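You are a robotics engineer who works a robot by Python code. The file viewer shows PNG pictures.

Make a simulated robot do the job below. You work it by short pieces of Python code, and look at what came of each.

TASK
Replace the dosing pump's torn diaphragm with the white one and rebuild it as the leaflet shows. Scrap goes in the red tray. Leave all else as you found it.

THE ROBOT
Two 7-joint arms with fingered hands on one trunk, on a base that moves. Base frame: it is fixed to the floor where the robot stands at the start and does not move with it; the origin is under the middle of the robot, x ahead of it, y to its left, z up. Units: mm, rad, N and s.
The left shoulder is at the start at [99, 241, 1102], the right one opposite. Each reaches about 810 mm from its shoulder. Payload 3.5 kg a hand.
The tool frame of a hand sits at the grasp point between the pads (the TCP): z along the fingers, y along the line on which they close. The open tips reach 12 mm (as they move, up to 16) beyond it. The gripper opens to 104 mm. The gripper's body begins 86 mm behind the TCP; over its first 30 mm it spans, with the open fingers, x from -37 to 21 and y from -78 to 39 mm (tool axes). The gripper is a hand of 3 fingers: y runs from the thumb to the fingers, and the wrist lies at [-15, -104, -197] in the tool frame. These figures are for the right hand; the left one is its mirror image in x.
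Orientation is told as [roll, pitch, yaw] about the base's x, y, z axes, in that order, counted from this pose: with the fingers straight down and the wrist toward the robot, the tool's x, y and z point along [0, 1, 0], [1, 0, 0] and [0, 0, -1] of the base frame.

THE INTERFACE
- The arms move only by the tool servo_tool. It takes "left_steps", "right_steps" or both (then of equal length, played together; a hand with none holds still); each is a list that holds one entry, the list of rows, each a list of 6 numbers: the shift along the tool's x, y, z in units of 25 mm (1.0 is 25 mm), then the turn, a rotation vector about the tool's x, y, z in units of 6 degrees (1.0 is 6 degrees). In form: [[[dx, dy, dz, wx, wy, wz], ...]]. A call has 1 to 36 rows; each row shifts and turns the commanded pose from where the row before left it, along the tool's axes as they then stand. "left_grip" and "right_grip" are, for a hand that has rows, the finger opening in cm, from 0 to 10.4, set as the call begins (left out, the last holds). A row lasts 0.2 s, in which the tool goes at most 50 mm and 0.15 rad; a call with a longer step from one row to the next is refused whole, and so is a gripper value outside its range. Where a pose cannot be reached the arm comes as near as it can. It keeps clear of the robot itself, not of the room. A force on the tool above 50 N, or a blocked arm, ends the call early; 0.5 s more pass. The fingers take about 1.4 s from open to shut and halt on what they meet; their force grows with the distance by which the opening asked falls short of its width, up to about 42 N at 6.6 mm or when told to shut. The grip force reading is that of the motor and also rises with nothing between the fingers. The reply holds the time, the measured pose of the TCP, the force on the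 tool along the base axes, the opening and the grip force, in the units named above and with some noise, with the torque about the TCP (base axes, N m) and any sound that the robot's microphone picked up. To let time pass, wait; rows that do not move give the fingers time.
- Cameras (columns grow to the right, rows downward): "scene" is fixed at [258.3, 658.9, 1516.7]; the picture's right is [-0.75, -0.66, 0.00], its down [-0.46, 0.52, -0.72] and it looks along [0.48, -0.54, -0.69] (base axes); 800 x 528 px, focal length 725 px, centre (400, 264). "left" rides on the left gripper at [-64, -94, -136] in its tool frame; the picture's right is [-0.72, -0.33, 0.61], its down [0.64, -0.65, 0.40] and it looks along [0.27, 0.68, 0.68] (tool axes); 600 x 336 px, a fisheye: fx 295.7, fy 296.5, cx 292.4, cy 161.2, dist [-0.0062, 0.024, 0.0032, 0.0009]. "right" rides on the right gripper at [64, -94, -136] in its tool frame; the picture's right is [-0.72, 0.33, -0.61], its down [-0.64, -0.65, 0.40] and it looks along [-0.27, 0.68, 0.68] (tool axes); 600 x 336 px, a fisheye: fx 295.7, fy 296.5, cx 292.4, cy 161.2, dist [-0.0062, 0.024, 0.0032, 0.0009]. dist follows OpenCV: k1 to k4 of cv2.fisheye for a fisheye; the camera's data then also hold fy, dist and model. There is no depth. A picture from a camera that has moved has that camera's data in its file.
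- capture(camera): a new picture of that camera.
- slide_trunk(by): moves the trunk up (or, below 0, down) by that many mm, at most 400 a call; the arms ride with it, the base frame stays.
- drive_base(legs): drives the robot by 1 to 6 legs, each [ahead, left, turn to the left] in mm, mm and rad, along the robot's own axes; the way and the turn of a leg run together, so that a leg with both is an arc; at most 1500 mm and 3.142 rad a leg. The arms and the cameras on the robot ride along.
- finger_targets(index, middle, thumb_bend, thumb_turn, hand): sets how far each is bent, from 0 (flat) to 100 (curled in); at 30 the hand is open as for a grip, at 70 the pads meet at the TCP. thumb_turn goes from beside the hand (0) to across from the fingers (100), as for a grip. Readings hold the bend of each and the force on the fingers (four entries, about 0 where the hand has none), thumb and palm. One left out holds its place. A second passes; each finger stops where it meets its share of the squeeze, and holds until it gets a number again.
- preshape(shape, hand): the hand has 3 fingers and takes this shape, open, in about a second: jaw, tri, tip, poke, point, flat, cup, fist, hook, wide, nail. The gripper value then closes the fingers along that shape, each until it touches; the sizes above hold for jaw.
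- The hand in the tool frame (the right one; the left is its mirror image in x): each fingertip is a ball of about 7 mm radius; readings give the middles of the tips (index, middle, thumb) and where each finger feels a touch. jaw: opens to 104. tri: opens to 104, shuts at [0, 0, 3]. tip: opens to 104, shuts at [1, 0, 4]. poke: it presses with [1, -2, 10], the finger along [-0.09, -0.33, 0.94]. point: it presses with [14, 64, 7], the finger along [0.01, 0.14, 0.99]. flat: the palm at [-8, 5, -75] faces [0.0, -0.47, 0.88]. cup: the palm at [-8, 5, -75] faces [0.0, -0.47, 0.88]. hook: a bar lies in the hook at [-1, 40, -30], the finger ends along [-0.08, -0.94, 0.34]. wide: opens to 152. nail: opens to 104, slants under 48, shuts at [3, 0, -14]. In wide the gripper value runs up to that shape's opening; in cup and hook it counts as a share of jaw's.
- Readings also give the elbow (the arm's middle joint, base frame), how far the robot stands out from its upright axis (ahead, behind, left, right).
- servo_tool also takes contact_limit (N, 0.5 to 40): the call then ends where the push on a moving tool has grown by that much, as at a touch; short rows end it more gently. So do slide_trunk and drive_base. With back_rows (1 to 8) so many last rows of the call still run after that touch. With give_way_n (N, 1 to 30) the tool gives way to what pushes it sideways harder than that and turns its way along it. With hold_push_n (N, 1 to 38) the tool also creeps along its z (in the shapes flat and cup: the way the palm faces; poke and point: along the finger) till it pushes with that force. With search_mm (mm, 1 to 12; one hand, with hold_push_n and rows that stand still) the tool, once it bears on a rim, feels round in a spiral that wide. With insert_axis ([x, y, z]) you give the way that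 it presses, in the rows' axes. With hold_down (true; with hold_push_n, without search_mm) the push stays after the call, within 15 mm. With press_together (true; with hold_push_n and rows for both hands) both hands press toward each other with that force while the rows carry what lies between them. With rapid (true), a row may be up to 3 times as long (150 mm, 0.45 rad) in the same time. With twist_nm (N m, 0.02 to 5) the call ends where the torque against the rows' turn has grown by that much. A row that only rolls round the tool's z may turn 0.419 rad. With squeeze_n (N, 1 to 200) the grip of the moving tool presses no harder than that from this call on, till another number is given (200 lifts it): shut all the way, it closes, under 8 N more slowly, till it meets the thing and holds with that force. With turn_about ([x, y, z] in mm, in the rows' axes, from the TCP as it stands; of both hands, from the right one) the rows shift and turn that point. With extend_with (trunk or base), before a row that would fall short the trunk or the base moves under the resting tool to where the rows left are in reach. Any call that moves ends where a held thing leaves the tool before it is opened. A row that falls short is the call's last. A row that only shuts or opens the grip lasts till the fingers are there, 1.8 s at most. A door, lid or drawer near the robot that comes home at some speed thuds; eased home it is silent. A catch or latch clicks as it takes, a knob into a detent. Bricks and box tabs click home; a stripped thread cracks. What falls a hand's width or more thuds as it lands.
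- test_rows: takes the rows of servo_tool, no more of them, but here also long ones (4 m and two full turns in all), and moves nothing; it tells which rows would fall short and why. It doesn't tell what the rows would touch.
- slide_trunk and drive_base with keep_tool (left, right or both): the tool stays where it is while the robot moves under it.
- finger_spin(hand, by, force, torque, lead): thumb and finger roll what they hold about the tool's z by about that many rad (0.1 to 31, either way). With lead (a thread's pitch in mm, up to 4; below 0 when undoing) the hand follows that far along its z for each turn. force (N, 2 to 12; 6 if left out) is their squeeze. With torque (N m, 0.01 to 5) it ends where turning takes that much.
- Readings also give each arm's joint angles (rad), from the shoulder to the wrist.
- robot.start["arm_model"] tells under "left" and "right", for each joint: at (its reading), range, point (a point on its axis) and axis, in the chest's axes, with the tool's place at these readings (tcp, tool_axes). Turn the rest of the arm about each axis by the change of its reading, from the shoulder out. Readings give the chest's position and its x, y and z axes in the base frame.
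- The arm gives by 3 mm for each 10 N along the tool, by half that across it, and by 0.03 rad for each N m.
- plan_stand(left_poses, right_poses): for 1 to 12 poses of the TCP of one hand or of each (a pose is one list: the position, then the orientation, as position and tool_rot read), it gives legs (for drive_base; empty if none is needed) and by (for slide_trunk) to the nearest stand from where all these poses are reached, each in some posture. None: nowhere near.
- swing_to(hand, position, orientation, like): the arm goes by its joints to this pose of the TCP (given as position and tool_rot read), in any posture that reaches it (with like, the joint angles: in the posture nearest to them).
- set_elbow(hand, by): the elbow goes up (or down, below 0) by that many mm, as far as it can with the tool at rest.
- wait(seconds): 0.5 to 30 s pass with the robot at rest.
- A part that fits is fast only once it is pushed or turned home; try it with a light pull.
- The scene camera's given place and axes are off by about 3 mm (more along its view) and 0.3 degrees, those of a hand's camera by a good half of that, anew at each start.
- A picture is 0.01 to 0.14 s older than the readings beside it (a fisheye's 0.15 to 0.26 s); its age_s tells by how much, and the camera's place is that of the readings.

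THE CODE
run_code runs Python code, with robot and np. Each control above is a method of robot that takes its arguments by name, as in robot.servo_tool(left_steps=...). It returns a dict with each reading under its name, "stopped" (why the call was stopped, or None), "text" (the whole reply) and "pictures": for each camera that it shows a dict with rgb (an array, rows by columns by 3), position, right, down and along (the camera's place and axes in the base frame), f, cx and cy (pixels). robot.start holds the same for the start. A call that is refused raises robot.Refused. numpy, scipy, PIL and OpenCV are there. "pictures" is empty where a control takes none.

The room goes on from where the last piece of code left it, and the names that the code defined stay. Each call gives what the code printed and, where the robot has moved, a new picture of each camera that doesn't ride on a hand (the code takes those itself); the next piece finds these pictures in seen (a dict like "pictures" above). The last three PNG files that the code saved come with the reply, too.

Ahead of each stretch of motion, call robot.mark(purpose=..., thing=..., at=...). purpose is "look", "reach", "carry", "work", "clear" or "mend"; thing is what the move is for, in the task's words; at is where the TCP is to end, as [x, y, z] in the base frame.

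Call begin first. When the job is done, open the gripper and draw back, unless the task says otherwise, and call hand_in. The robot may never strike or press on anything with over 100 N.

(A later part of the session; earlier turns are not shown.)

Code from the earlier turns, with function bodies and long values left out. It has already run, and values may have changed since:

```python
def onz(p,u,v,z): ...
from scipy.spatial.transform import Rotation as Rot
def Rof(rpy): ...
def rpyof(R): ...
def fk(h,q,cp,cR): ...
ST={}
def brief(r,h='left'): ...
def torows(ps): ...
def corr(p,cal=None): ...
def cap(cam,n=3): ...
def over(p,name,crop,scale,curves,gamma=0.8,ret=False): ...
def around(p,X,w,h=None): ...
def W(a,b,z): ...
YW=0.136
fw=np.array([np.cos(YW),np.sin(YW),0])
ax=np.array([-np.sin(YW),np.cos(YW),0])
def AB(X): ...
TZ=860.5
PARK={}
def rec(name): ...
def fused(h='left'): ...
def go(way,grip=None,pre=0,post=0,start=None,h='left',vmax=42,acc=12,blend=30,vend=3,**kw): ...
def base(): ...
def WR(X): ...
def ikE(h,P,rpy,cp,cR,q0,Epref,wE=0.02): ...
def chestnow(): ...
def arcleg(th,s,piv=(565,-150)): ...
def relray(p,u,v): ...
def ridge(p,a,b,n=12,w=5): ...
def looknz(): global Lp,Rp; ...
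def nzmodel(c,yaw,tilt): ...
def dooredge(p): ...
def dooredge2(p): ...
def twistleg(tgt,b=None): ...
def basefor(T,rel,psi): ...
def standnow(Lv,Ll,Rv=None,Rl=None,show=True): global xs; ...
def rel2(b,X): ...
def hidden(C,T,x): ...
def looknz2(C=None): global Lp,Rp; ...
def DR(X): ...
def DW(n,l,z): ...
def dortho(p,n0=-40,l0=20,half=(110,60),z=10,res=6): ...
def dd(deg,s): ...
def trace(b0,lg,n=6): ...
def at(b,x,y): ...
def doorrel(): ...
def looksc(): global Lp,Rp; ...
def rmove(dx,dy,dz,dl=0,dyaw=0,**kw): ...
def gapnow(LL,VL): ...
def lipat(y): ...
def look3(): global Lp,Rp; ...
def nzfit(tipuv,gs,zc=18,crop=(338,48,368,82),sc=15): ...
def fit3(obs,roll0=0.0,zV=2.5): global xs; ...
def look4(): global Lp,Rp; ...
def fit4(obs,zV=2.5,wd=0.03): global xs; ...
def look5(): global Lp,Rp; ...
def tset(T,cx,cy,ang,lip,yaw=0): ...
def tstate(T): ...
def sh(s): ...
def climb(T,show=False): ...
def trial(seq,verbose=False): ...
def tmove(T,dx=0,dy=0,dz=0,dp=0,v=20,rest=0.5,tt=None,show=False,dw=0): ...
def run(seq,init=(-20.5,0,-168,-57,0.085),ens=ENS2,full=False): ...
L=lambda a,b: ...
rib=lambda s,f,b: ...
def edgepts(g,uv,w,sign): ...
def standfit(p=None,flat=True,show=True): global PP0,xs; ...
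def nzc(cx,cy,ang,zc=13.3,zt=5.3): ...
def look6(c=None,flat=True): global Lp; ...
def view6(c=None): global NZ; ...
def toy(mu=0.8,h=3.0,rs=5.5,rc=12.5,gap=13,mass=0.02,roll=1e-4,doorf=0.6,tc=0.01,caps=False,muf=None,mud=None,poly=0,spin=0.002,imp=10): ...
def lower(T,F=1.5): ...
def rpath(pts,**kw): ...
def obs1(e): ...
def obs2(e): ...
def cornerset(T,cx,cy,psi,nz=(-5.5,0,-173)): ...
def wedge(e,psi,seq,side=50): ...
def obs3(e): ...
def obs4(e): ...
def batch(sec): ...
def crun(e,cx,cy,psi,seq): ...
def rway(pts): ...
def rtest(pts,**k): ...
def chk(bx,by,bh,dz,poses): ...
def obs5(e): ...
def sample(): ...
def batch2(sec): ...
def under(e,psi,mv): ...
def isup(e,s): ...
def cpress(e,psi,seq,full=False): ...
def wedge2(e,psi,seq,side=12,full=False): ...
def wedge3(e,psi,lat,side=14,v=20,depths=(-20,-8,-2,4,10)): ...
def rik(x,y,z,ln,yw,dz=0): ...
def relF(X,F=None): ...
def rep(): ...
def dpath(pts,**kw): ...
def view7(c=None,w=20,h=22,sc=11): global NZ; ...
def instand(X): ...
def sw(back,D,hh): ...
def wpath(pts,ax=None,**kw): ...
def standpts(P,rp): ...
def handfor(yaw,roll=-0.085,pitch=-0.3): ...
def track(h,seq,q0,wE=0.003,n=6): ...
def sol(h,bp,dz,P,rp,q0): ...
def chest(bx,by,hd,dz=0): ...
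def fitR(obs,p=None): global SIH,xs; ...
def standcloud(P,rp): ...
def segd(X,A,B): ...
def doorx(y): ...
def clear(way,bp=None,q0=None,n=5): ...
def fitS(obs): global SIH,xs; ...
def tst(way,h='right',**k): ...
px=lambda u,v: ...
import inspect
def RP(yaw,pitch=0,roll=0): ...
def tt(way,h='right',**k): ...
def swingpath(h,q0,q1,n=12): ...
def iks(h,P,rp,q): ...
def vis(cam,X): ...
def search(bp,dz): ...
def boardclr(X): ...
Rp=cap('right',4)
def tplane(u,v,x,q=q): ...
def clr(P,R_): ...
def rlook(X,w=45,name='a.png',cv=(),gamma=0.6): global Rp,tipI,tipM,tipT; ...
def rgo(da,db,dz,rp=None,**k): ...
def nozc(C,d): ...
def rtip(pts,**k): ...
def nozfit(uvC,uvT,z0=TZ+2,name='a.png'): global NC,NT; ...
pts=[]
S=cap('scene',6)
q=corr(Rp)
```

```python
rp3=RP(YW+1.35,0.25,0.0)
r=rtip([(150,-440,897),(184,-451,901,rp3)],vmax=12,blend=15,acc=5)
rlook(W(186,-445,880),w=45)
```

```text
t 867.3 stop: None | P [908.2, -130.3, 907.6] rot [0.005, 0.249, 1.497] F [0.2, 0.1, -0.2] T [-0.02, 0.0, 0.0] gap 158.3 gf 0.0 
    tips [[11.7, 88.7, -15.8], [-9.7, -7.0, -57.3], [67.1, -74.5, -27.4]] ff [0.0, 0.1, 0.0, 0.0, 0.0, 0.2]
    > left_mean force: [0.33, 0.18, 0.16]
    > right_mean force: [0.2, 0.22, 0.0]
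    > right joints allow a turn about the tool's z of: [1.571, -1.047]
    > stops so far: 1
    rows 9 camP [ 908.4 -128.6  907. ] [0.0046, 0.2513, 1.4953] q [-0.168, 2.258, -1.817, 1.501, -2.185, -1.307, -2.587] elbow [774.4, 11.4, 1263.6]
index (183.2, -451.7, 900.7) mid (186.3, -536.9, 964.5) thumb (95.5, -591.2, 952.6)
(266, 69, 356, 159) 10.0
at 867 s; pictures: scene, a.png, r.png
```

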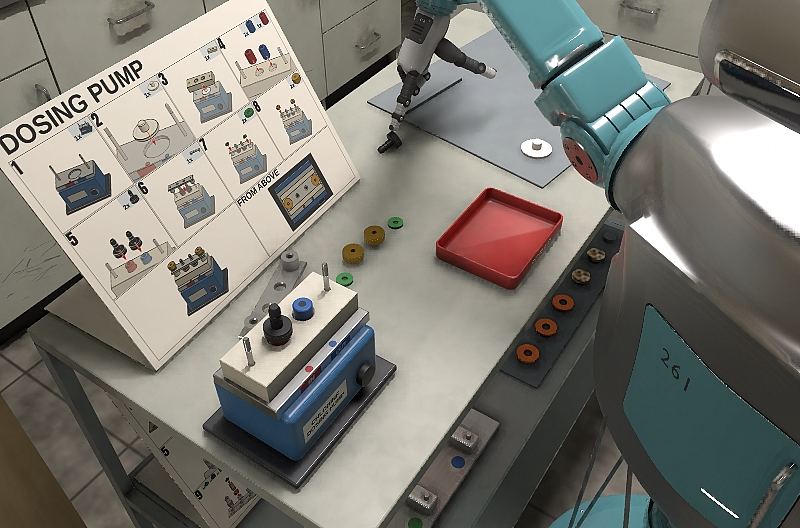

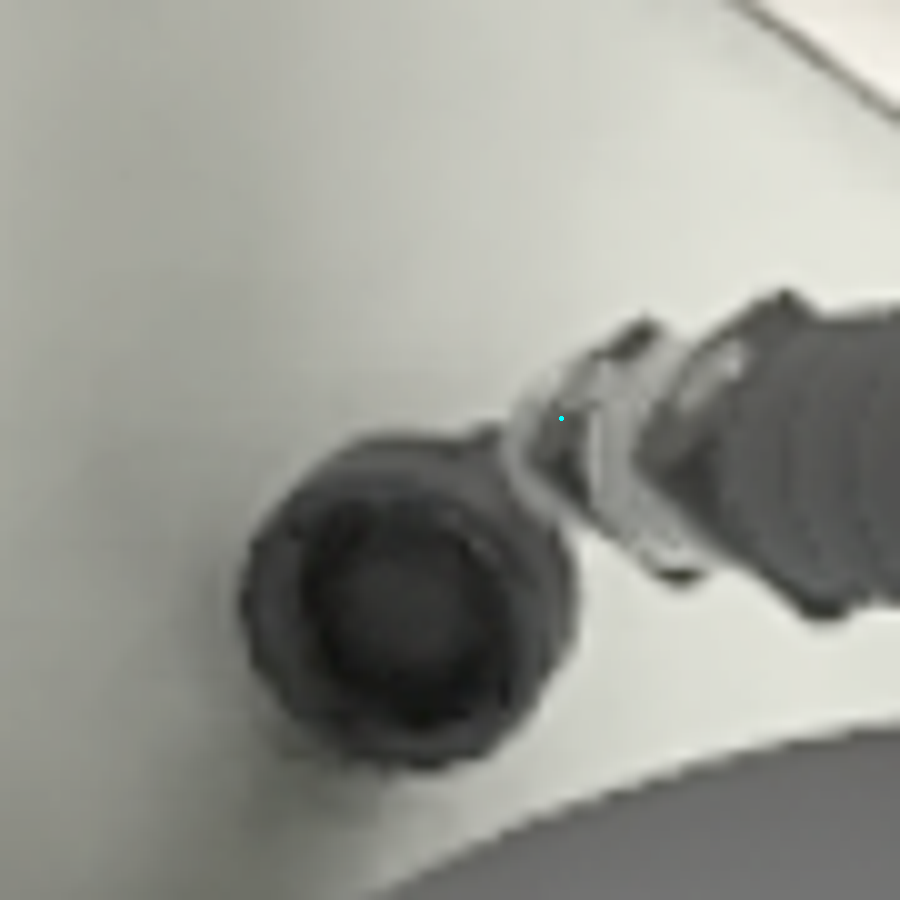

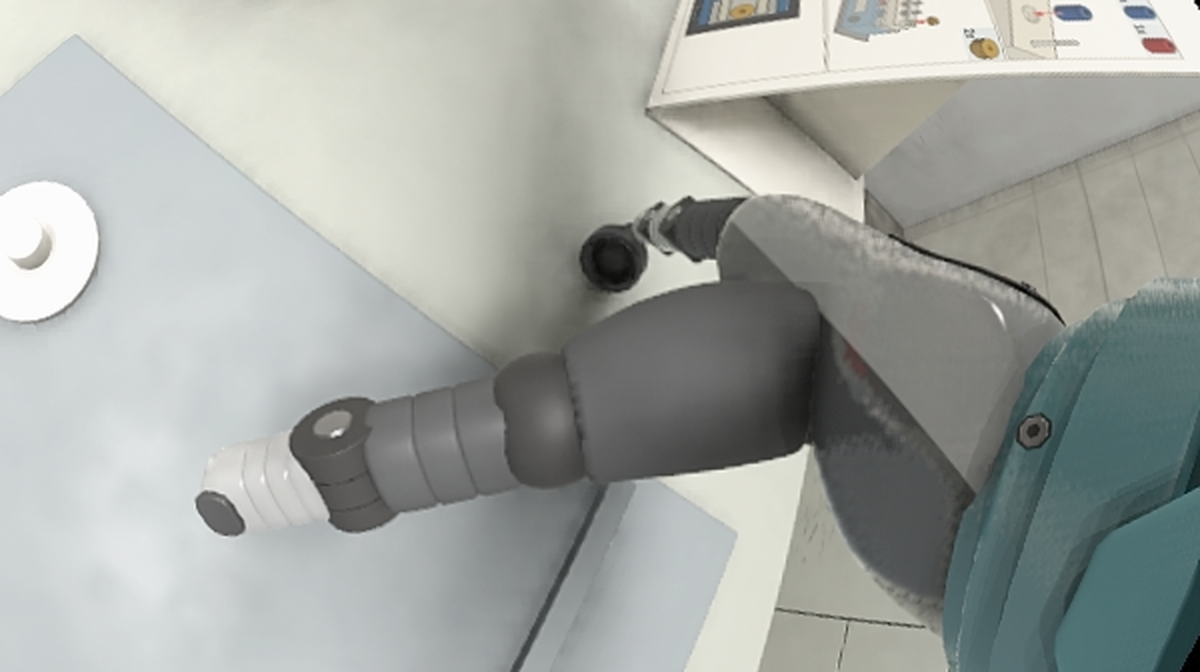

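```python
q=corr(Rp);NC=onz(q,305.5,130,875.5);print('open face',AB(NC));Bc=onz(q,324,112,900.7);print('ball seen',AB(Bc))
d=np.cos(1.3)*fw+np.sin(1.3)*ax+[0,0,-0.3]
over(Rp,'a.png',(276,89,346,159),10,nozc(NC,d),gamma=0.6);over(S,'b.png',(365,120,415,170),14,nozc(NC,d))
```

```text
open face (187.1, -458.2, 875.5)
ball seen (185.5, -451.7, 900.7)
at 867 s; pictures: a.png, b.png
```

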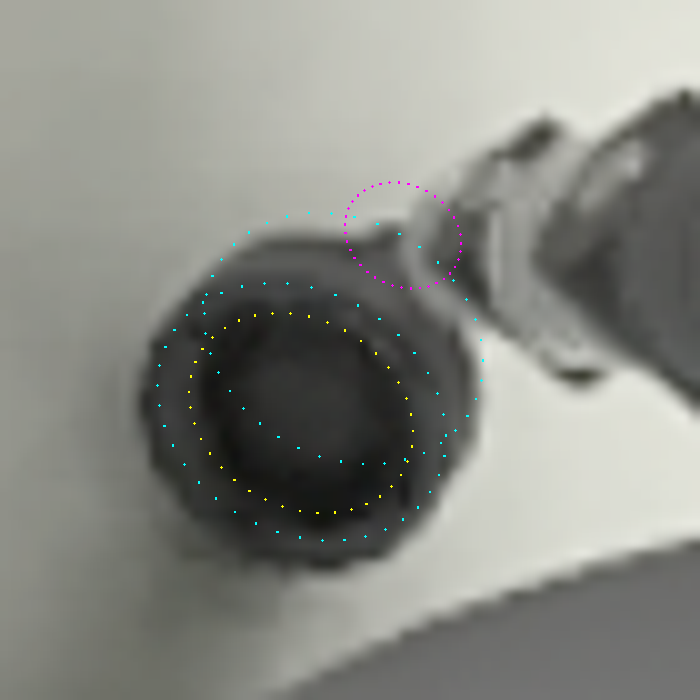

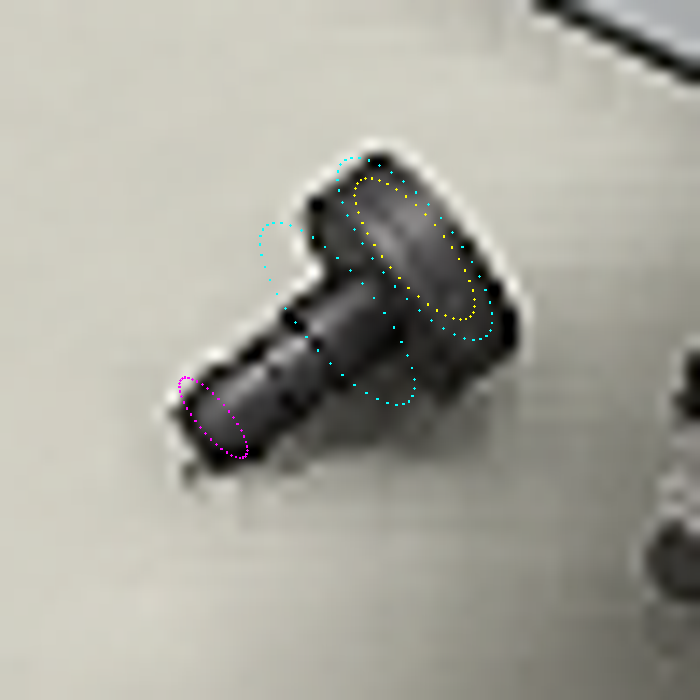

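```python
print('mat edge',AB(onz(q,497/2,368/2,TZ+2)),AB(onz(q,300/2,213/2,TZ+2)))
r=rtip([(186,-450.5,897),(186,-450.5,892.5)],vmax=3,blend=2)
rlook(W(186,-452,880),w=35)
```

```text
mat edge (163.1, -517.6, 862.5) (71.3, -501.5, 862.5)
t 868.6 stop: None | P [911.3, -124.4, 899.0] rot [0.005, 0.249, 1.497] F [-0.4, 0.2, 0.4] T [0.05, 0.02, 0.0] gap 158.3 gf 0.0 
    tips [[11.7, 88.7, -15.8], [-9.7, -7.0, -57.3], [67.1, -74.5, -27.4]] ff [0.1, 0.0, 0.0, 0.0, 0.0, 0.1]
    > left_mean force: [0.26, -0.09, -0.11]
    > right_mean force: [-0.3, 0.05, 0.02]
    > right joints allow a turn about the tool's z of: [1.571, -1.047]
    > stops so far: 1
    rows 4 camP [ 910.5 -126.1  900. ] [0.0037, 0.2501, 1.4964] q [-0.171, 2.246, -1.796, 1.497, -2.182, -1.288, -2.585] elbow [774.7, 9.3, 1258.1]
index (186.3, -447.9, 893.0) mid (189.5, -533.1, 956.7) thumb (98.6, -587.5, 944.8)
(276, 84, 346, 154) 12.857142857142858
at 869 s; pictures: scene, a.png, r.png
```

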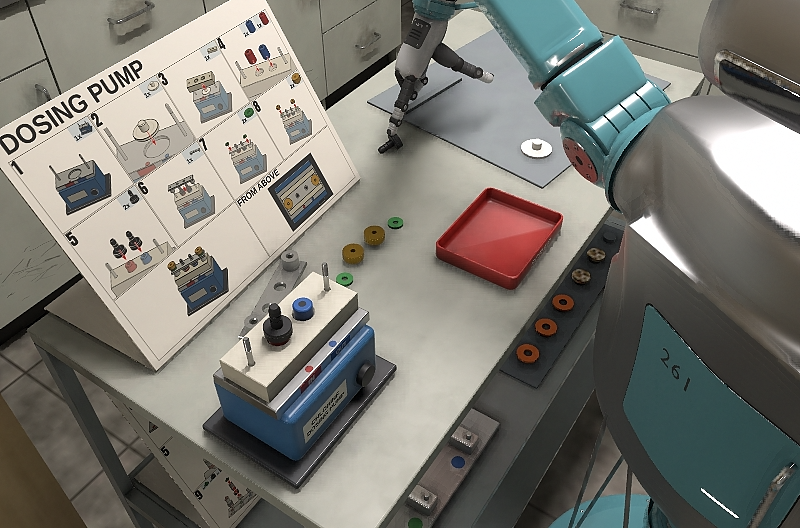

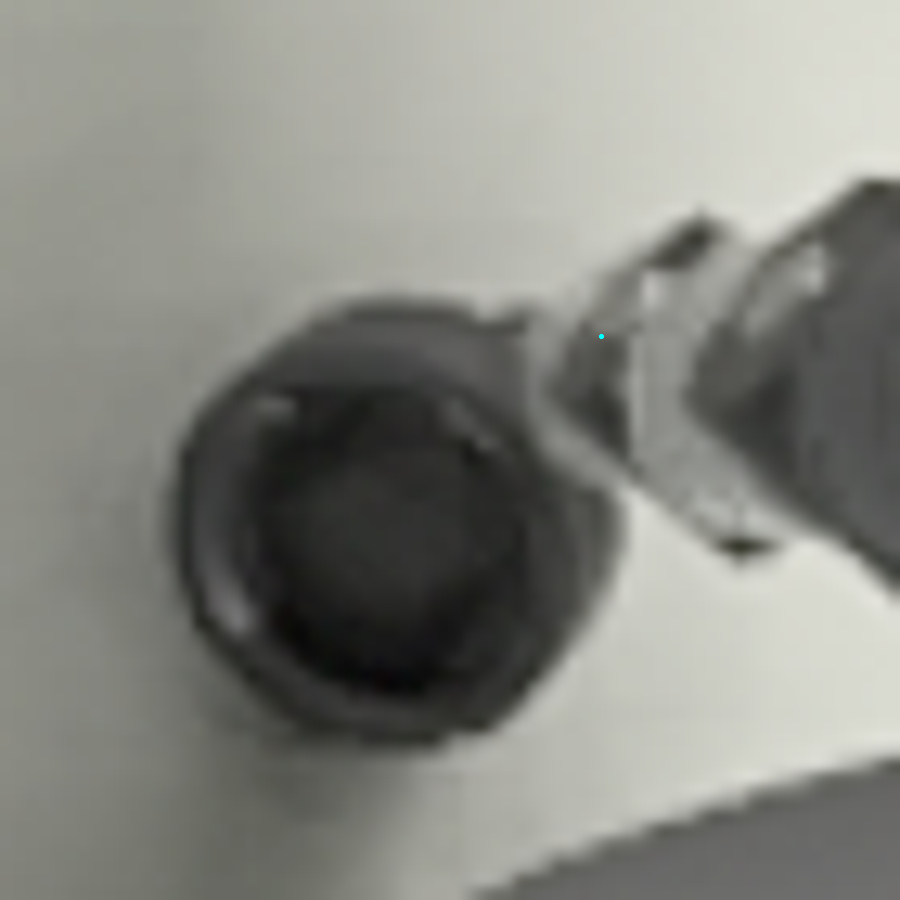

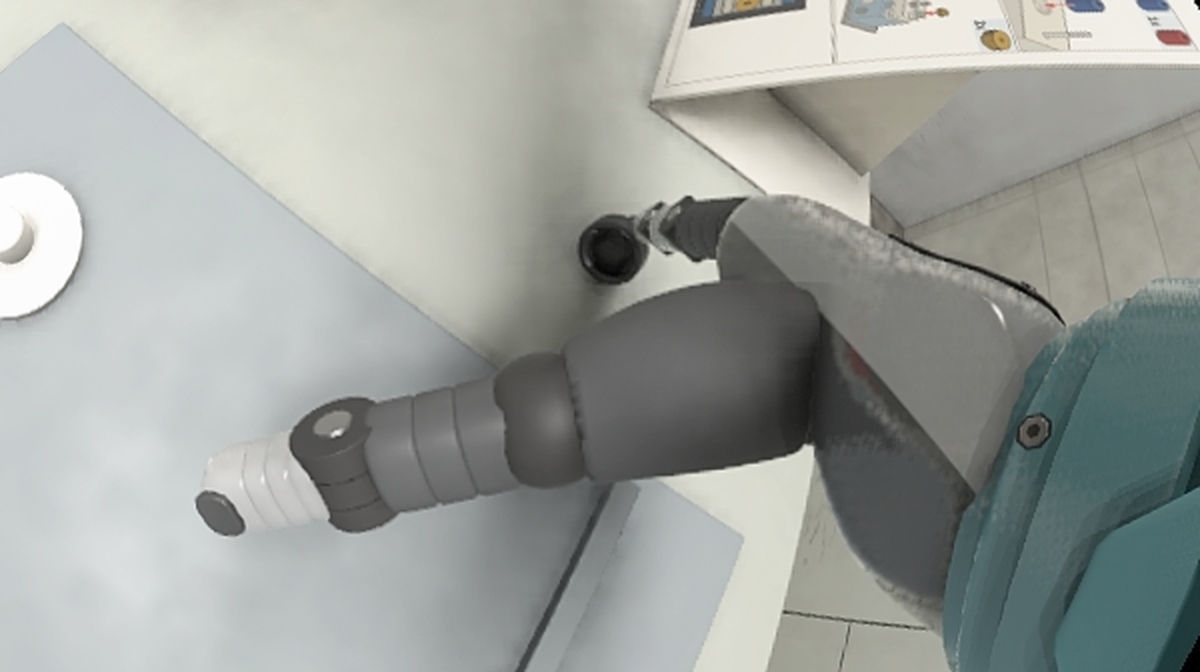

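```python
r=rtip([(185.6,-450.5,890.8),(182.5,-462,890.8)],vmax=3,blend=2)
rlook(W(184,-460,880),w=35)
S=cap('scene',4);over(S,'b.png',(365,115,425,175),12,[])
```

```text
t 870.3 stop: None | P [908.4, -140.2, 898.4] rot [0.005, 0.242, 1.497] F [0.5, 0.2, 3.6] T [0.32, -0.01, 0.01] gap 159.9 gf 1.1 
    tips [[10.7, 91.0, -17.3], [-9.7, -7.0, -57.3], [67.1, -74.5, -27.4]] ff [2.7, 0.0, 0.1, 0.0, 0.1, 0.0]
    > left_mean force: [0.1, -0.13, 0.24]
    > right_mean force: [0.18, 0.69, 2.84]
    > right_touch: [[11.1, 93.6, -13.5], -, -]
    > right joints allow a turn about the tool's z of: [1.92, -1.047]
    > stops so far: 1
    rows 6 camP [ 908.5 -141.2  896.2] [0.0052, 0.2411, 1.4964] q [-0.14, 2.208, -1.847, 1.459, -2.178, -1.316, -2.602] elbow [775.9, -1.2, 1251.2]
index (183.2, -460.5, 892.4) mid (184.8, -548.5, 954.5) thumb (93.9, -602.8, 942.0)
(282, 78, 352, 148) 12.857142857142858
at 870 s; pictures: scene, a.png, r.png, b.png
```

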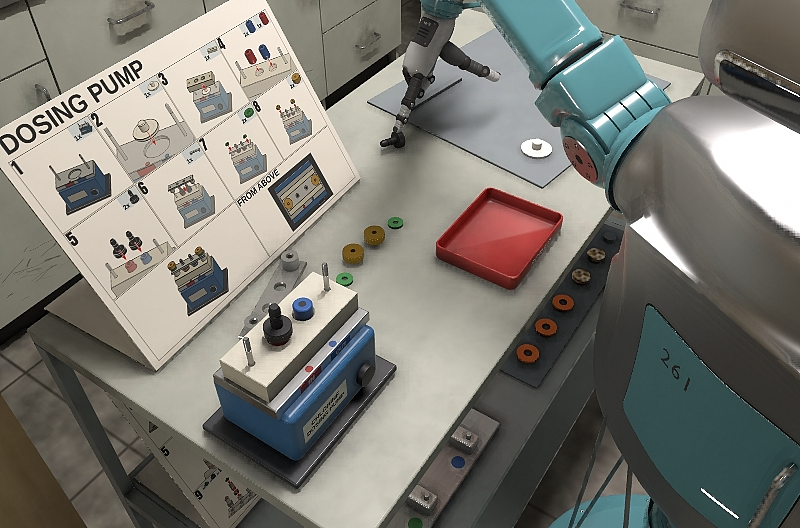

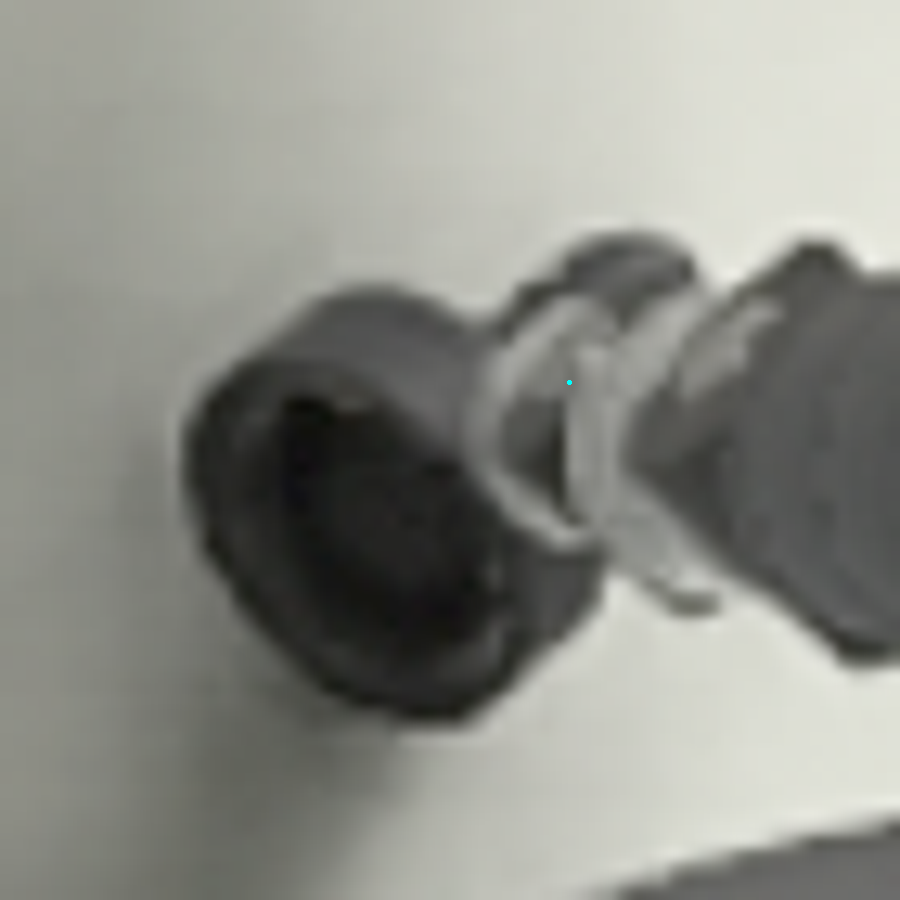

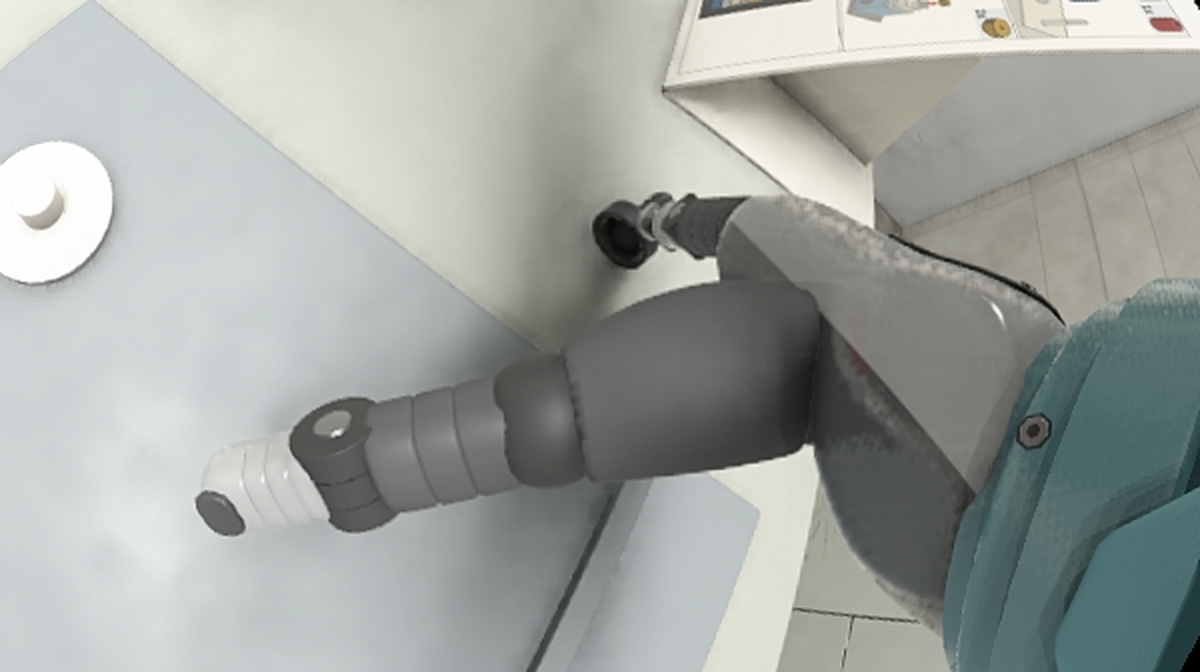

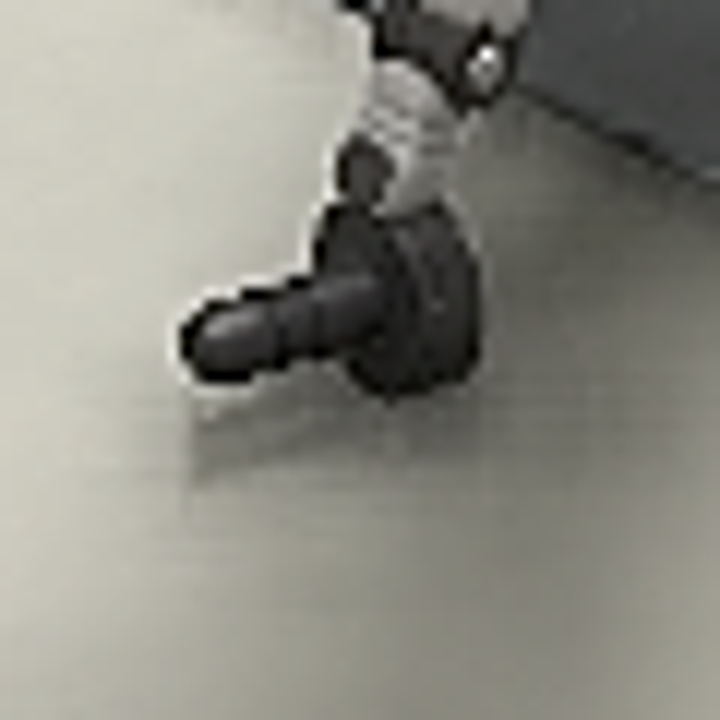

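```python
r=rtip([(180.3,-470,891.8),(177.6,-478,888.6),(175.6,-484,884.5),(173,-491,883),(168,-506,890)],vmax=4,blend=3)
rlook(W(182,-474,875),w=45)
S=cap('scene',4);over(S,'b.png',(370,105,435,170),11,[])
```

```text
t 873.6 stop: None | P [899.8, -189.0, 895.0] rot [0.004, 0.25, 1.496] F [-0.6, -0.5, -0.1] T [-0.03, 0.0, 0.0] gap 158.6 gf 0.2 
    tips [[11.5, 90.0, -15.9], [-9.7, -7.0, -57.3], [67.1, -74.5, -27.4]] ff [0.0, 0.0, 0.0, 0.0, 0.0, 0.0]
    > left_mean force: [-0.25, -0.03, 0.47]
    > right_mean force: [0.4, -0.29, 0.11]
    > right joints allow a turn about the tool's z of: [6.283, -0.873]
    > stops so far: 1
    rows 14 camP [ 899.4 -188.1  893.2] [0.0057, 0.2497, 1.4964] q [-0.056, 2.112, -2.018, 1.351, -2.162, -1.393, -2.66] elbow [778.3, -29.2, 1230.4]
index (166.5, -507.7, 887.3) mid (169.3, -594.1, 951.3) thumb (78.4, -648.4, 939.4)
(292, 49, 382, 139) 10.0
at 874 s; pictures: scene, a.png, r.png, b.png
```

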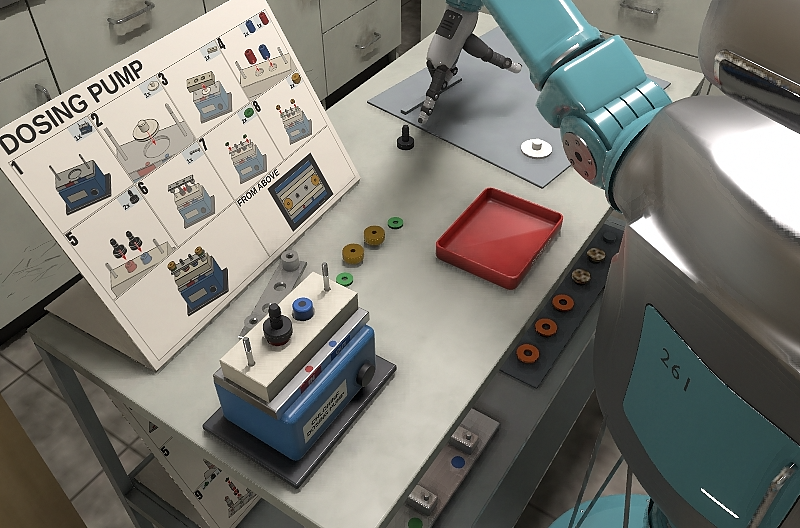

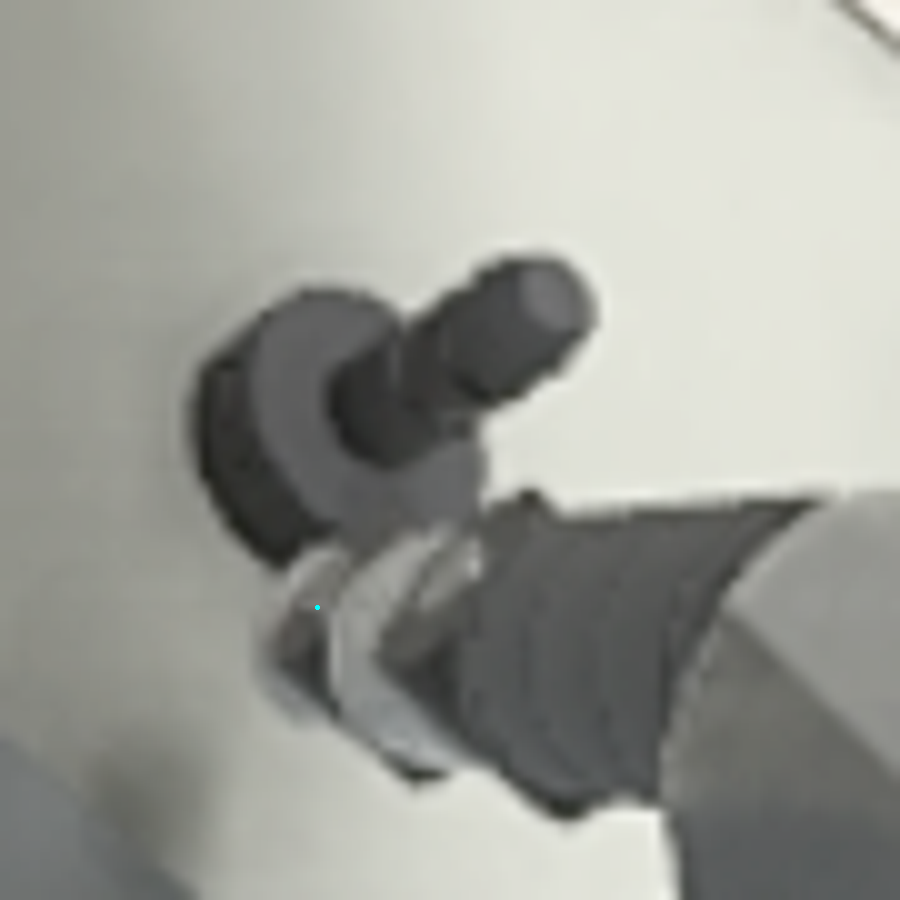

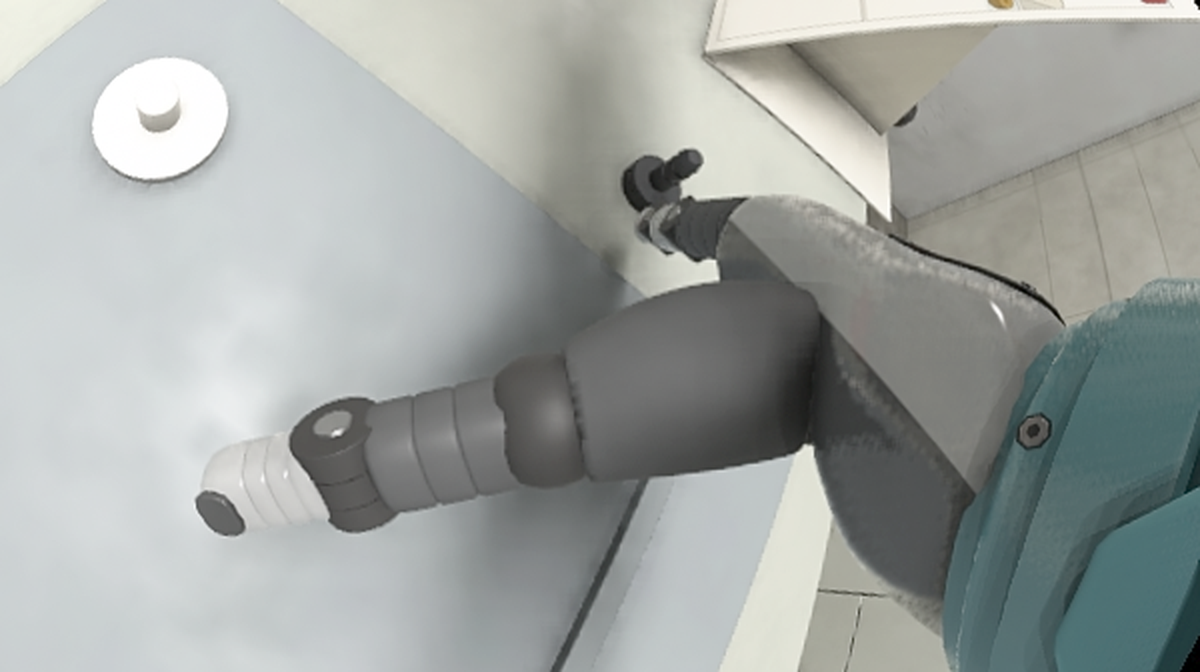

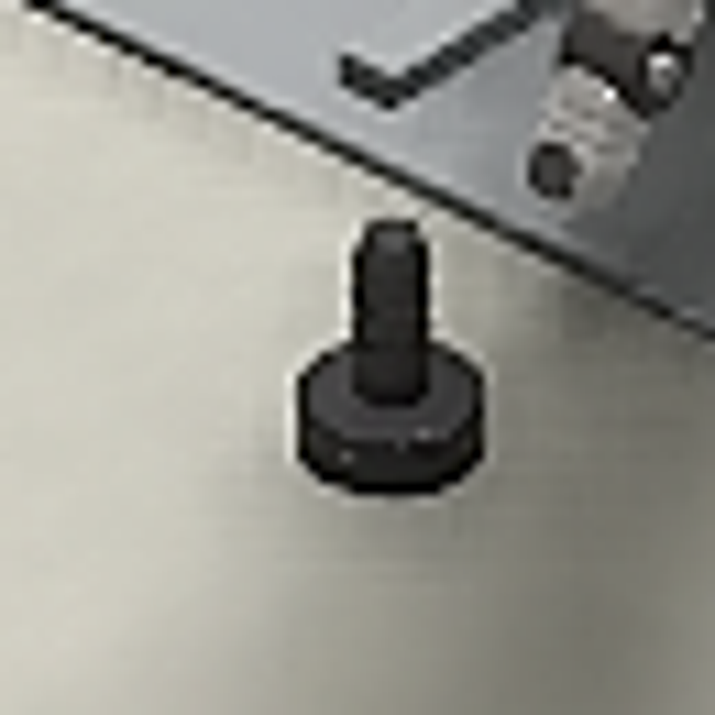

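```python
q=corr(Rp);print('noz top',AB(onz(q,292+55.5-.5,49+29.5-.5,TZ+35)),'cap top',AB(onz(q,292+37-.5,49+42-.5,TZ+10)))
qs=corr(S);print('scene cap top',AB(onz(qs,370+391/11-.5,105+392/11-.5,TZ+10)),'top',AB(onz(qs,370+390/11-.5,105+232/11-.5,TZ+35)))
for k in PARK: print(k,PARK[k]['tips'],PARK[k]['rp'].round(2))
qL=[2.2,1.26,-1.4,1.66,1.44,-1.6,0.5]
T_=[('pump',W(0,0,1120),0),('pump low',W(0,0,965),0),('nutL+',W(0,58,1022),1.6),('nutL-',W(0,58,1022),-1.2),('nutR+',W(0,-58,1022),1.6),('nutR-',W(0,-58,1022),-1.2),('head',W(-72,-190,875),0),('tray',W(-56,-346,890),-0.4),('dia',W(-5,-563,872),-0.8),('noz',W(170,-465,885),-0.6),('bar',W(90,-450,876),-1.27),('nut',W(88,-255,872),0)]
for bp in [(128,-54,0),(170,-90,0),(200,-120,0),(170,-60,-0.25),(200,-120,-0.2)]:
    o=[]
    for n,P,yw in T_:
        qq,err,mg,E=sol('left',bp,0,P,RP(YW+yw),qL);o.append('%s:%d/%.2f/%.1f'%(n,err,mg.min(),qq[3]))
    print(bp,AB(np.r_[bp[:2],0])[:2],' '.join(o))
```

```text
noz top (174.8, -471.6, 895.5) cap top (174.4, -472.3, 870.5)
scene cap top (172.5, -467.0, 870.5) top (174.0, -469.2, 895.5)
nutR [[0.6, 17.3, 3.0], [9.5, -1.9, -59.8], [0.8, -19.5, 3.0]] [-0.    0.    0.14]
nutL [[-0.1, 17.8, 3.5], [8.6, -3.1, -58.8], [-0.3, -19.1, 3.7]] [-0.01  0.    0.14]
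spR [[-2.3, 15.6, -12.3], [9.5, -2.9, -57.5], [-2.5, -15.8, -15.0]] [-0.    0.    0.15]
spL [[-3.0, 16.2, -13.8], [9.5, -3.4, -52.9], [-1.8, -15.0, -16.3]] [-0.   0.  -0.4]
(128, -54, 0) (-586.4, -355.2) pump:0/0.41/1.7 pump low:0/0.61/1.9 nutL+:0/0.09/1.5 nutL-:0/0.36/1.0 nutR+:0/0.12/1.5 nutR-:0/0.54/1.4 head:0/0.18/2.3 tray:0/0.44/2.1 dia:0/0.36/1.1 noz:16/0.15/0.2 bar:0/0.44/0.6 nut:0/0.74/1.6
(170, -90, 0) (-550.0, -396.8) pump:0/0.35/1.7 pump low:0/0.55/2.0 nutL+:0/0.01/1.6 nutL-:0/0.30/1.1 nutR+:0/0.06/1.7 nutR-:0/0.50/1.5 head:0/0.03/2.5 tray:0/0.23/2.3 dia:0/0.54/1.5 noz:0/0.52/0.8 bar:0/0.73/1.1 nut:0/0.72/1.8
(200, -120, 0) (-524.6, -430.8) pump:0/0.31/1.7 pump low:0/0.54/2.0 nutL+:0/0.00/1.7 nutL-:0/0.24/1.0 nutR+:0/0.00/1.8 nutR-:0/0.45/1.5 head:11/0.00/2.5 tray:0/0.09/2.4 dia:0/0.67/1.7 noz:0/0.71/1.1 bar:0/0.89/1.4 nut:0/0.58/1.9
(170, -60, -0.25) (-545.7, -367.1) pump:0/0.52/1.9 pump low:0/0.38/2.1 nutL+:0/0.33/1.9 nutL-:0/0.39/1.3 nutR+:0/0.27/2.0 nutR-:0/0.56/1.7 head:34/0.00/2.5 tray:0/0.02/2.5 dia:0/0.77/1.7 noz:0/0.91/1.3 bar:0/0.96/1.5 nut:0/0.46/2.0
(200, -120, -0.2) (-524.6, -430.8) pump:0/0.52/1.8 pump low:0/0.47/2.0 nutL+:0/0.36/1.8 nutL-:0/0.30/1.1 nutR+:0/0.30/2.0 nutR-:0/0.49/1.6 head:34/0.00/2.5 tray:17/0.00/2.5 dia:0/0.56/2.0 noz:0/0.91/1.5 bar:0/0.87/1.6 nut:0/0.40/2.1
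at 874 s; pictures: none, as the robot has not moved
```

```python
S=cap('scene',6);over(S,'a.png',(225,235,325,350),8,[],gamma=0.9)
NOZR=W(174,-470.5,0)
FR=np.array([824.3,250,882.]);FL=np.array([769.6,354.6,882.]);psi=np.arctan2(*(FL-FR)[[1,0]]);print(psi-YW)
cp,cR=chestnow();qq=np.array(ST['right_joint angles'])
seq=[(W(140,-250,960),1.7,0),(W(146,-155,877),1.906,-0.35),(W(140,-165,930),1.8,-0.3),(W(110,-300,930),1.2,0.1),(W(70,-370,920),0.7,0.6),(W(50,-390,900),0.3,1.0),(W(50,-390,880),0.15,1.15),(W(110,-400,900),0.15,0.5)]
for P,yw,ro in seq:
    for wE in (0.002,0.0005): qq,err,mg,E=ikE('right',P,RP(YW+yw,0,ro),cp,cR,qq,fk('right',qq,cp,cR)[2][3],wE)
    print(AB(P),yw,ro,'err',round(err,1),qq.round(2),mg.min().round(2),'elbow',AB(E))
def longtest(h,seq):
    P,rp=fused(h);poses=[(P,Rof(rp))]
    for P2,rp2 in seq:
        P1,R1_=poses[-1];R2=Rof(rp2);n=max(1,int(np.ceil(Rot.from_matrix(R1_.T@R2).magnitude()/0.3)),int(np.ceil(np.linalg.norm(P2-P1)/100)))
        for k in range(1,n+1): poses.append((P1+(P2-P1)*k/n,R1_@Rot.from_rotvec(Rot.from_matrix(R1_.T@R2).as_rotvec()*k/n).as_matrix()))
    rows=[[float(x) for x in r_] for r_ in torows(poses)];print(len(rows),robot.test_rows(**{h+'_steps':[rows]})['text'].split('\n')[0][:500])
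longtest('right',[(P,RP(YW+yw,0,ro)) for P,yw,ro in seq])
```

```text
1.9084777056279203
(140.0, -250.0, 960.0) 1.7 0 err 0.0 [ 0.34  2.57 -1.06  1.99 -2.78 -0.83 -1.98] 0.0 elbow (-33.2, -415.4, 1340.5)
(146.0, -155.0, 877.0) 1.906 -0.35 err 0.0 [ 0.26  2.29 -0.81  2.17 -2.51 -0.24 -2.6 ] 0.28 elbow (29.5, -417.7, 1283.7)
(140.0, -165.0, 930.0) 1.8 -0.3 err 0.0 [ 0.31  2.49 -0.83  2.21 -2.55 -0.34 -2.34] 0.08 elbow (-13.6, -409.9, 1328.9)
(110.0, -300.0, 930.0) 1.2 0.1 err 7.9 [ 0.63  2.57 -1.35  2.19 -2.86 -0.54 -1.69] 0.0 elbow (-66.6, -481.5, 1321.9)
(70.0, -370.0, 920.0) 0.7 0.6 err 0.0 [-0.16  2.4  -1.76  2.1  -1.97 -1.45 -2.15] 0.16 elbow (41.9, -358.9, 1292.3)
(50.0, -390.0, 900.0) 0.3 1.0 err 0.0 [ 0.21  2.12 -2.11  2.05 -1.9  -1.6  -1.97] 0.4 elbow (41.9, -455.3, 1237.3)
(50.0, -390.0, 880.0) 0.15 1.15 err 0.0 [ 0.29  1.94 -2.21  2.03 -1.78 -1.75 -1.97] 0.26 elbow (53.7, -473.0, 1188.4)
(110.0, -400.0, 900.0) 0.15 0.5 err 0.0 [-0.31  2.38 -1.77  2.26 -1.48 -1.43 -2.08] 0.19 elbow (58.2, -339.5, 1274.8)
19 right hand would fall short: row 10, 11, 12, 13 (row 10: joint 2, 5 at its end (1 is at the shoulder); short by 36.0 mm and 0.175 rad; another posture of the arm reaches the last pose; with extend_with the robot looks for a place from which the rows are in reach)
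at 874 s; pictures: scene, a.png
```

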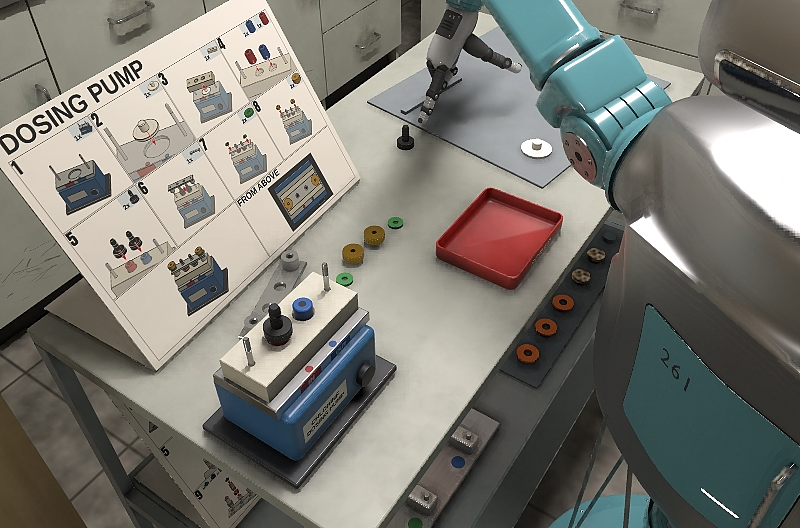

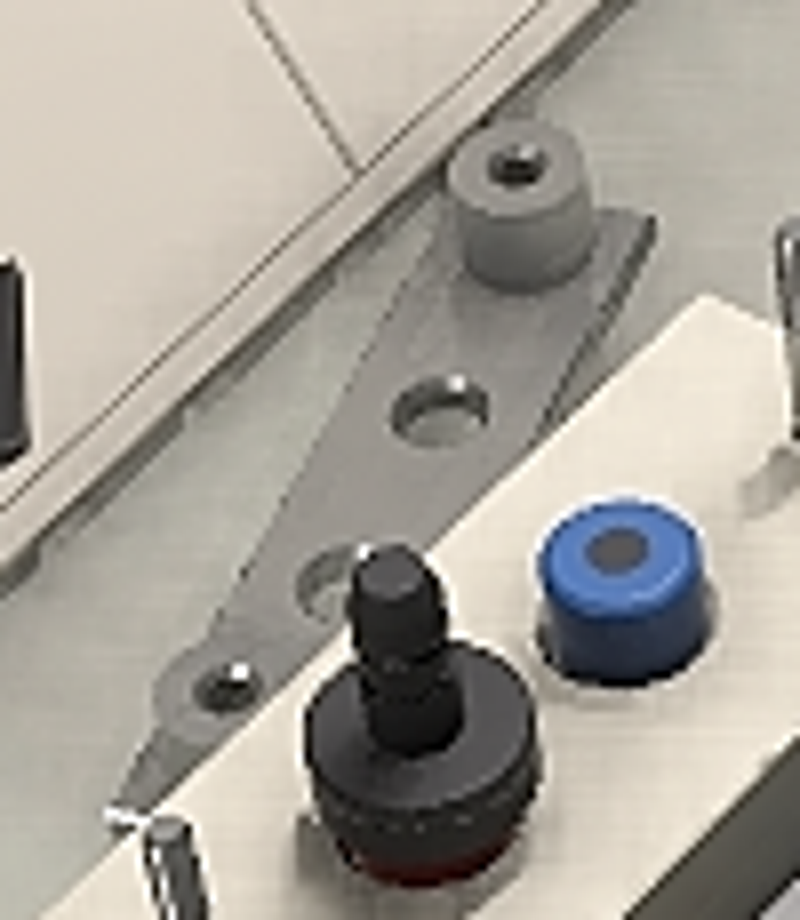

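```python
def track(h,seq,q,bp=None,dz=0,n=4,wE=0.003):
    cp,cR=chest(*(base() if bp is None else bp),dz);q=np.array(q,float);prev=None
    for P,rp in seq:
        mm=9;ee=0
        for k in (range(1,n+1) if prev else [n]):
            if prev:
                Pk=prev[0]+(P-prev[0])*k/n;R1_=Rof(prev[1]);rk=rpyof(R1_@Rot.from_rotvec(Rot.from_matrix(R1_.T@Rof(rp)).as_rotvec()*k/n).as_matrix())
            else: Pk,rk=P,rp
            for _ in range(2): q,err,mg,E=ikE(h,Pk,rk,cp,cR,q,fk(h,q,cp,cR)[2][3],wE)
            mm=min(mm,mg.min());ee=max(ee,err)
        prev=(P,rp);print(AB(P),'err',round(ee,1),q.round(2),'margin',round(mm,2),'elbow',AB(E))
sq=[(P,RP(YW+yw,0,ro)) for P,yw,ro in seq]
for dz in (90,153):
    print(dz);track('right',sq,ST['right_joint angles'],dz=dz)
```

```text
90
(140.0, -250.0, 960.0) err 0.0 [-0.03  2.37 -0.95  1.95 -2.52 -0.67 -2.28] margin 0.19 elbow (18.5, -406.1, 1387.2)
(146.0, -155.0, 877.0) err 0.0 [-0.08  1.95 -0.6   1.99 -2.55 -0.08 -2.71] margin 0.25 elbow (67.9, -439.6, 1282.2)
(140.0, -165.0, 930.0) err 0.0 [ 0.05  2.15 -0.69  2.1  -2.45 -0.11 -2.58] margin 0.32 elbow (43.2, -436.1, 1339.3)
(110.0, -300.0, 930.0) err 0.0 [ 0.31  2.31 -1.3   2.17 -2.26 -0.37 -2.32] margin 0.26 elbow (-3.6, -477.8, 1373.7)
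(70.0, -370.0, 920.0) err 0.0 [ 0.07  2.18 -1.67  2.04 -1.95 -1.04 -2.18] margin 0.26 elbow (30.6, -460.7, 1342.0)
(50.0, -390.0, 900.0) err 0.0 [-0.06  1.84 -1.83  1.93 -1.7  -1.56 -2.07] margin 0.45 elbow (59.2, -481.0, 1246.2)
(50.0, -390.0, 880.0) err 0.0 [-0.18  1.67 -1.73  1.86 -1.58 -1.72 -2.02] margin 0.29 elbow (59.7, -490.1, 1194.0)
(110.0, -400.0, 900.0) err 0.0 [-0.22  2.16 -1.58  2.19 -1.29 -1.15 -2.31] margin 0.32 elbow (53.7, -425.9, 1326.8)
153
(140.0, -250.0, 960.0) err 0.0 [-0.26  2.21 -0.82  1.86 -2.42 -0.57 -2.4 ] margin 0.36 elbow (47.5, -411.7, 1402.3)
(146.0, -155.0, 877.0) err 0.0 [-0.63  1.78 -0.13  1.83 -2.6  -0.04 -2.76] margin 0.25 elbow (76.9, -443.4, 1281.6)
(140.0, -165.0, 930.0) err 0.0 [-0.19  1.92 -0.52  1.98 -2.51 -0.01 -2.65] margin 0.27 elbow (64.9, -449.9, 1335.4)
(110.0, -300.0, 930.0) err 0.0 [ 0.4   2.06 -1.37  2.07 -2.25 -0.2  -2.42] margin 0.41 elbow (19.1, -515.2, 1369.6)
(70.0, -370.0, 920.0) err 0.0 [ 0.06  1.98 -1.62  1.92 -1.88 -0.94 -2.25] margin 0.47 elbow (41.8, -492.0, 1349.8)
(50.0, -390.0, 900.0) err 0.0 [-0.24  1.66 -1.61  1.78 -1.63 -1.48 -2.08] margin 0.52 elbow (53.5, -501.5, 1255.1)
(50.0, -390.0, 880.0) err 0.0 [-0.36  1.49 -1.47  1.68 -1.54 -1.6  -2.  ] margin 0.41 elbow (40.7, -515.8, 1208.4)
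(110.0, -400.0, 900.0) err 0.0 [-0.29  1.96 -1.43  2.07 -1.16 -1.08 -2.43] margin 0.44 elbow (60.3, -461.5, 1336.4)
at 874 s; pictures: none, as the robot has not moved
```

```python
PSI=1.908;rpP=RP(YW+PSI,0,-0.35);zP=Rof(rpP)[:,2]
HOV=W(146,-155,877)-zP*45
robot.mark(purpose='reach',thing='clamp bar',at=HOV.tolist())
r=brief(robot.slide_trunk(by=153),'right');print(r['right_joint angles'],r['left_position'])
Pr,rr=fused('right')
way=[(W(125,-220,985),RP(YW+1.8,0,-0.25)),(HOV,rpP)]
rows=tt(way,vmax=36,acc=10)
longtest('right',way+[(P,RP(YW+yw,0,ro)) for P,yw,ro in seq[1:]])
```

```text
t 876.1 stop: None | P [901.1, -186.7, 1047.7] rot [0.004, 0.251, 1.496] F [0.5, 0.3, 0.1] T [-0.05, 0.03, 0.01] gap 158.6 gf 0.0 
    tips [[11.5, 90.0, -15.9], [-9.7, -7.0, -57.3], [67.1, -74.5, -27.4]] ff [0.0, 0.0, 0.0, 0.0, 0.0, 0.1]
    > stops so far: 1
[-0.084, 2.215, -1.848, 1.414, -2.347, -1.218, -2.496] [302.4, 661.7, 751.1]
17 every row is in reach
19 every row is in reach
at 876 s; pictures: scene
```

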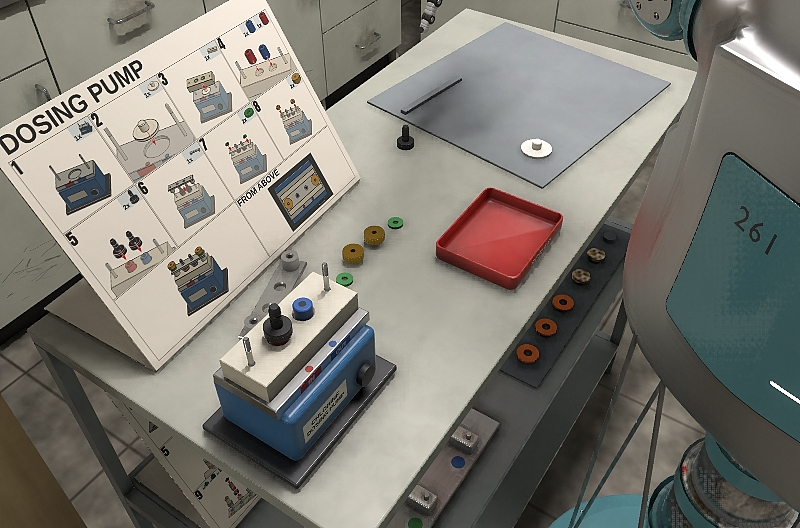

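```python
r=go(way,grip=4.2,h='right',start=(Pr,rr),vmax=36,acc=10,blend=40,vend=2,post=2);print(r['right_shape'],r['right_bend'])
def tips3(h='right'):
    P,rp=fused(h);return [P+Rof(rp)@np.array(t) for t in ST[h+'_fingertips']]
def barc(FR,FL,z0=TZ):
    u=(FL-FR)*[1,1,0];u/=np.linalg.norm(u);v=np.cross([0,0,1],u);c=(FL+FR)/2*[1,1,0];t=np.linspace(0,2*np.pi,30)[:,None];cc=np.cos(t)*u+np.sin(t)*v;zz=np.array([0,0,1.])
    s=np.linspace(-1,1,40)[:,None]
    return [np.vstack([c+k*58*u+(z0+22)*zz+rad*cc for k in (-1,1) for rad in (10.5,4)]),np.vstack([c+(z0+4)*zz+70*s*u+17*k*v for k in (-1,1)]+[c+(z0+4)*zz+70*k*u+17*s[::4]*v for k in (-1,1)]+[c+k*19*u+(z0+4)*zz+7*cc for k in (-1,1)])]
Rp=cap('right',5);S=cap('scene',4);cv=barc(FR,FL)+[np.array(tips3())]
over(Rp,'a.png',around(Rp,(FR+FL)/2*[1,1,0]+[0,0,880]+(FR-FL)*0.2,75),6,cv);over(S,'b.png',(225,190,345,340),6,cv);print([AB(x) for x in tips3()])
```

```text
t 880.2 stop: None | P [811.2, 241.5, 919.3] rot [-0.354, -0.001, 2.049] F [-1.1, -0.7, -0.5] T [-0.01, 0.0, 0.0] gap 41.3 gf 0.0 
    tips [[6.0, 28.1, 4.7], [-10.8, 27.4, 4.8], [0.4, -29.6, 2.8]] ff [0.0, 0.0, 0.0, 0.1, 0.0, 0.0]
    > left_mean force: [0.18, -0.23, 0.01]
    > right_mean force: [0.25, -0.01, -0.19]
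    > right joints allow a turn about the tool's z of: [0.0, -1.047]
    > stops so far: 1
    rows 18 camP [811.4 240.5 918.3] [-0.3518, 0.001, 2.0481] q [-0.211, 1.862, -0.506, 1.977, -2.492, -0.012, -2.817] elbow [790.8, -59.3, 1322.7]
jaw [54.0, 54.0, 54.0, 100.0]
[(119.2, -136.1, 912.3), (134.4, -131.6, 918.0), (142.5, -189.2, 916.0)]
at 880 s; pictures: scene, a.png, b.png
```

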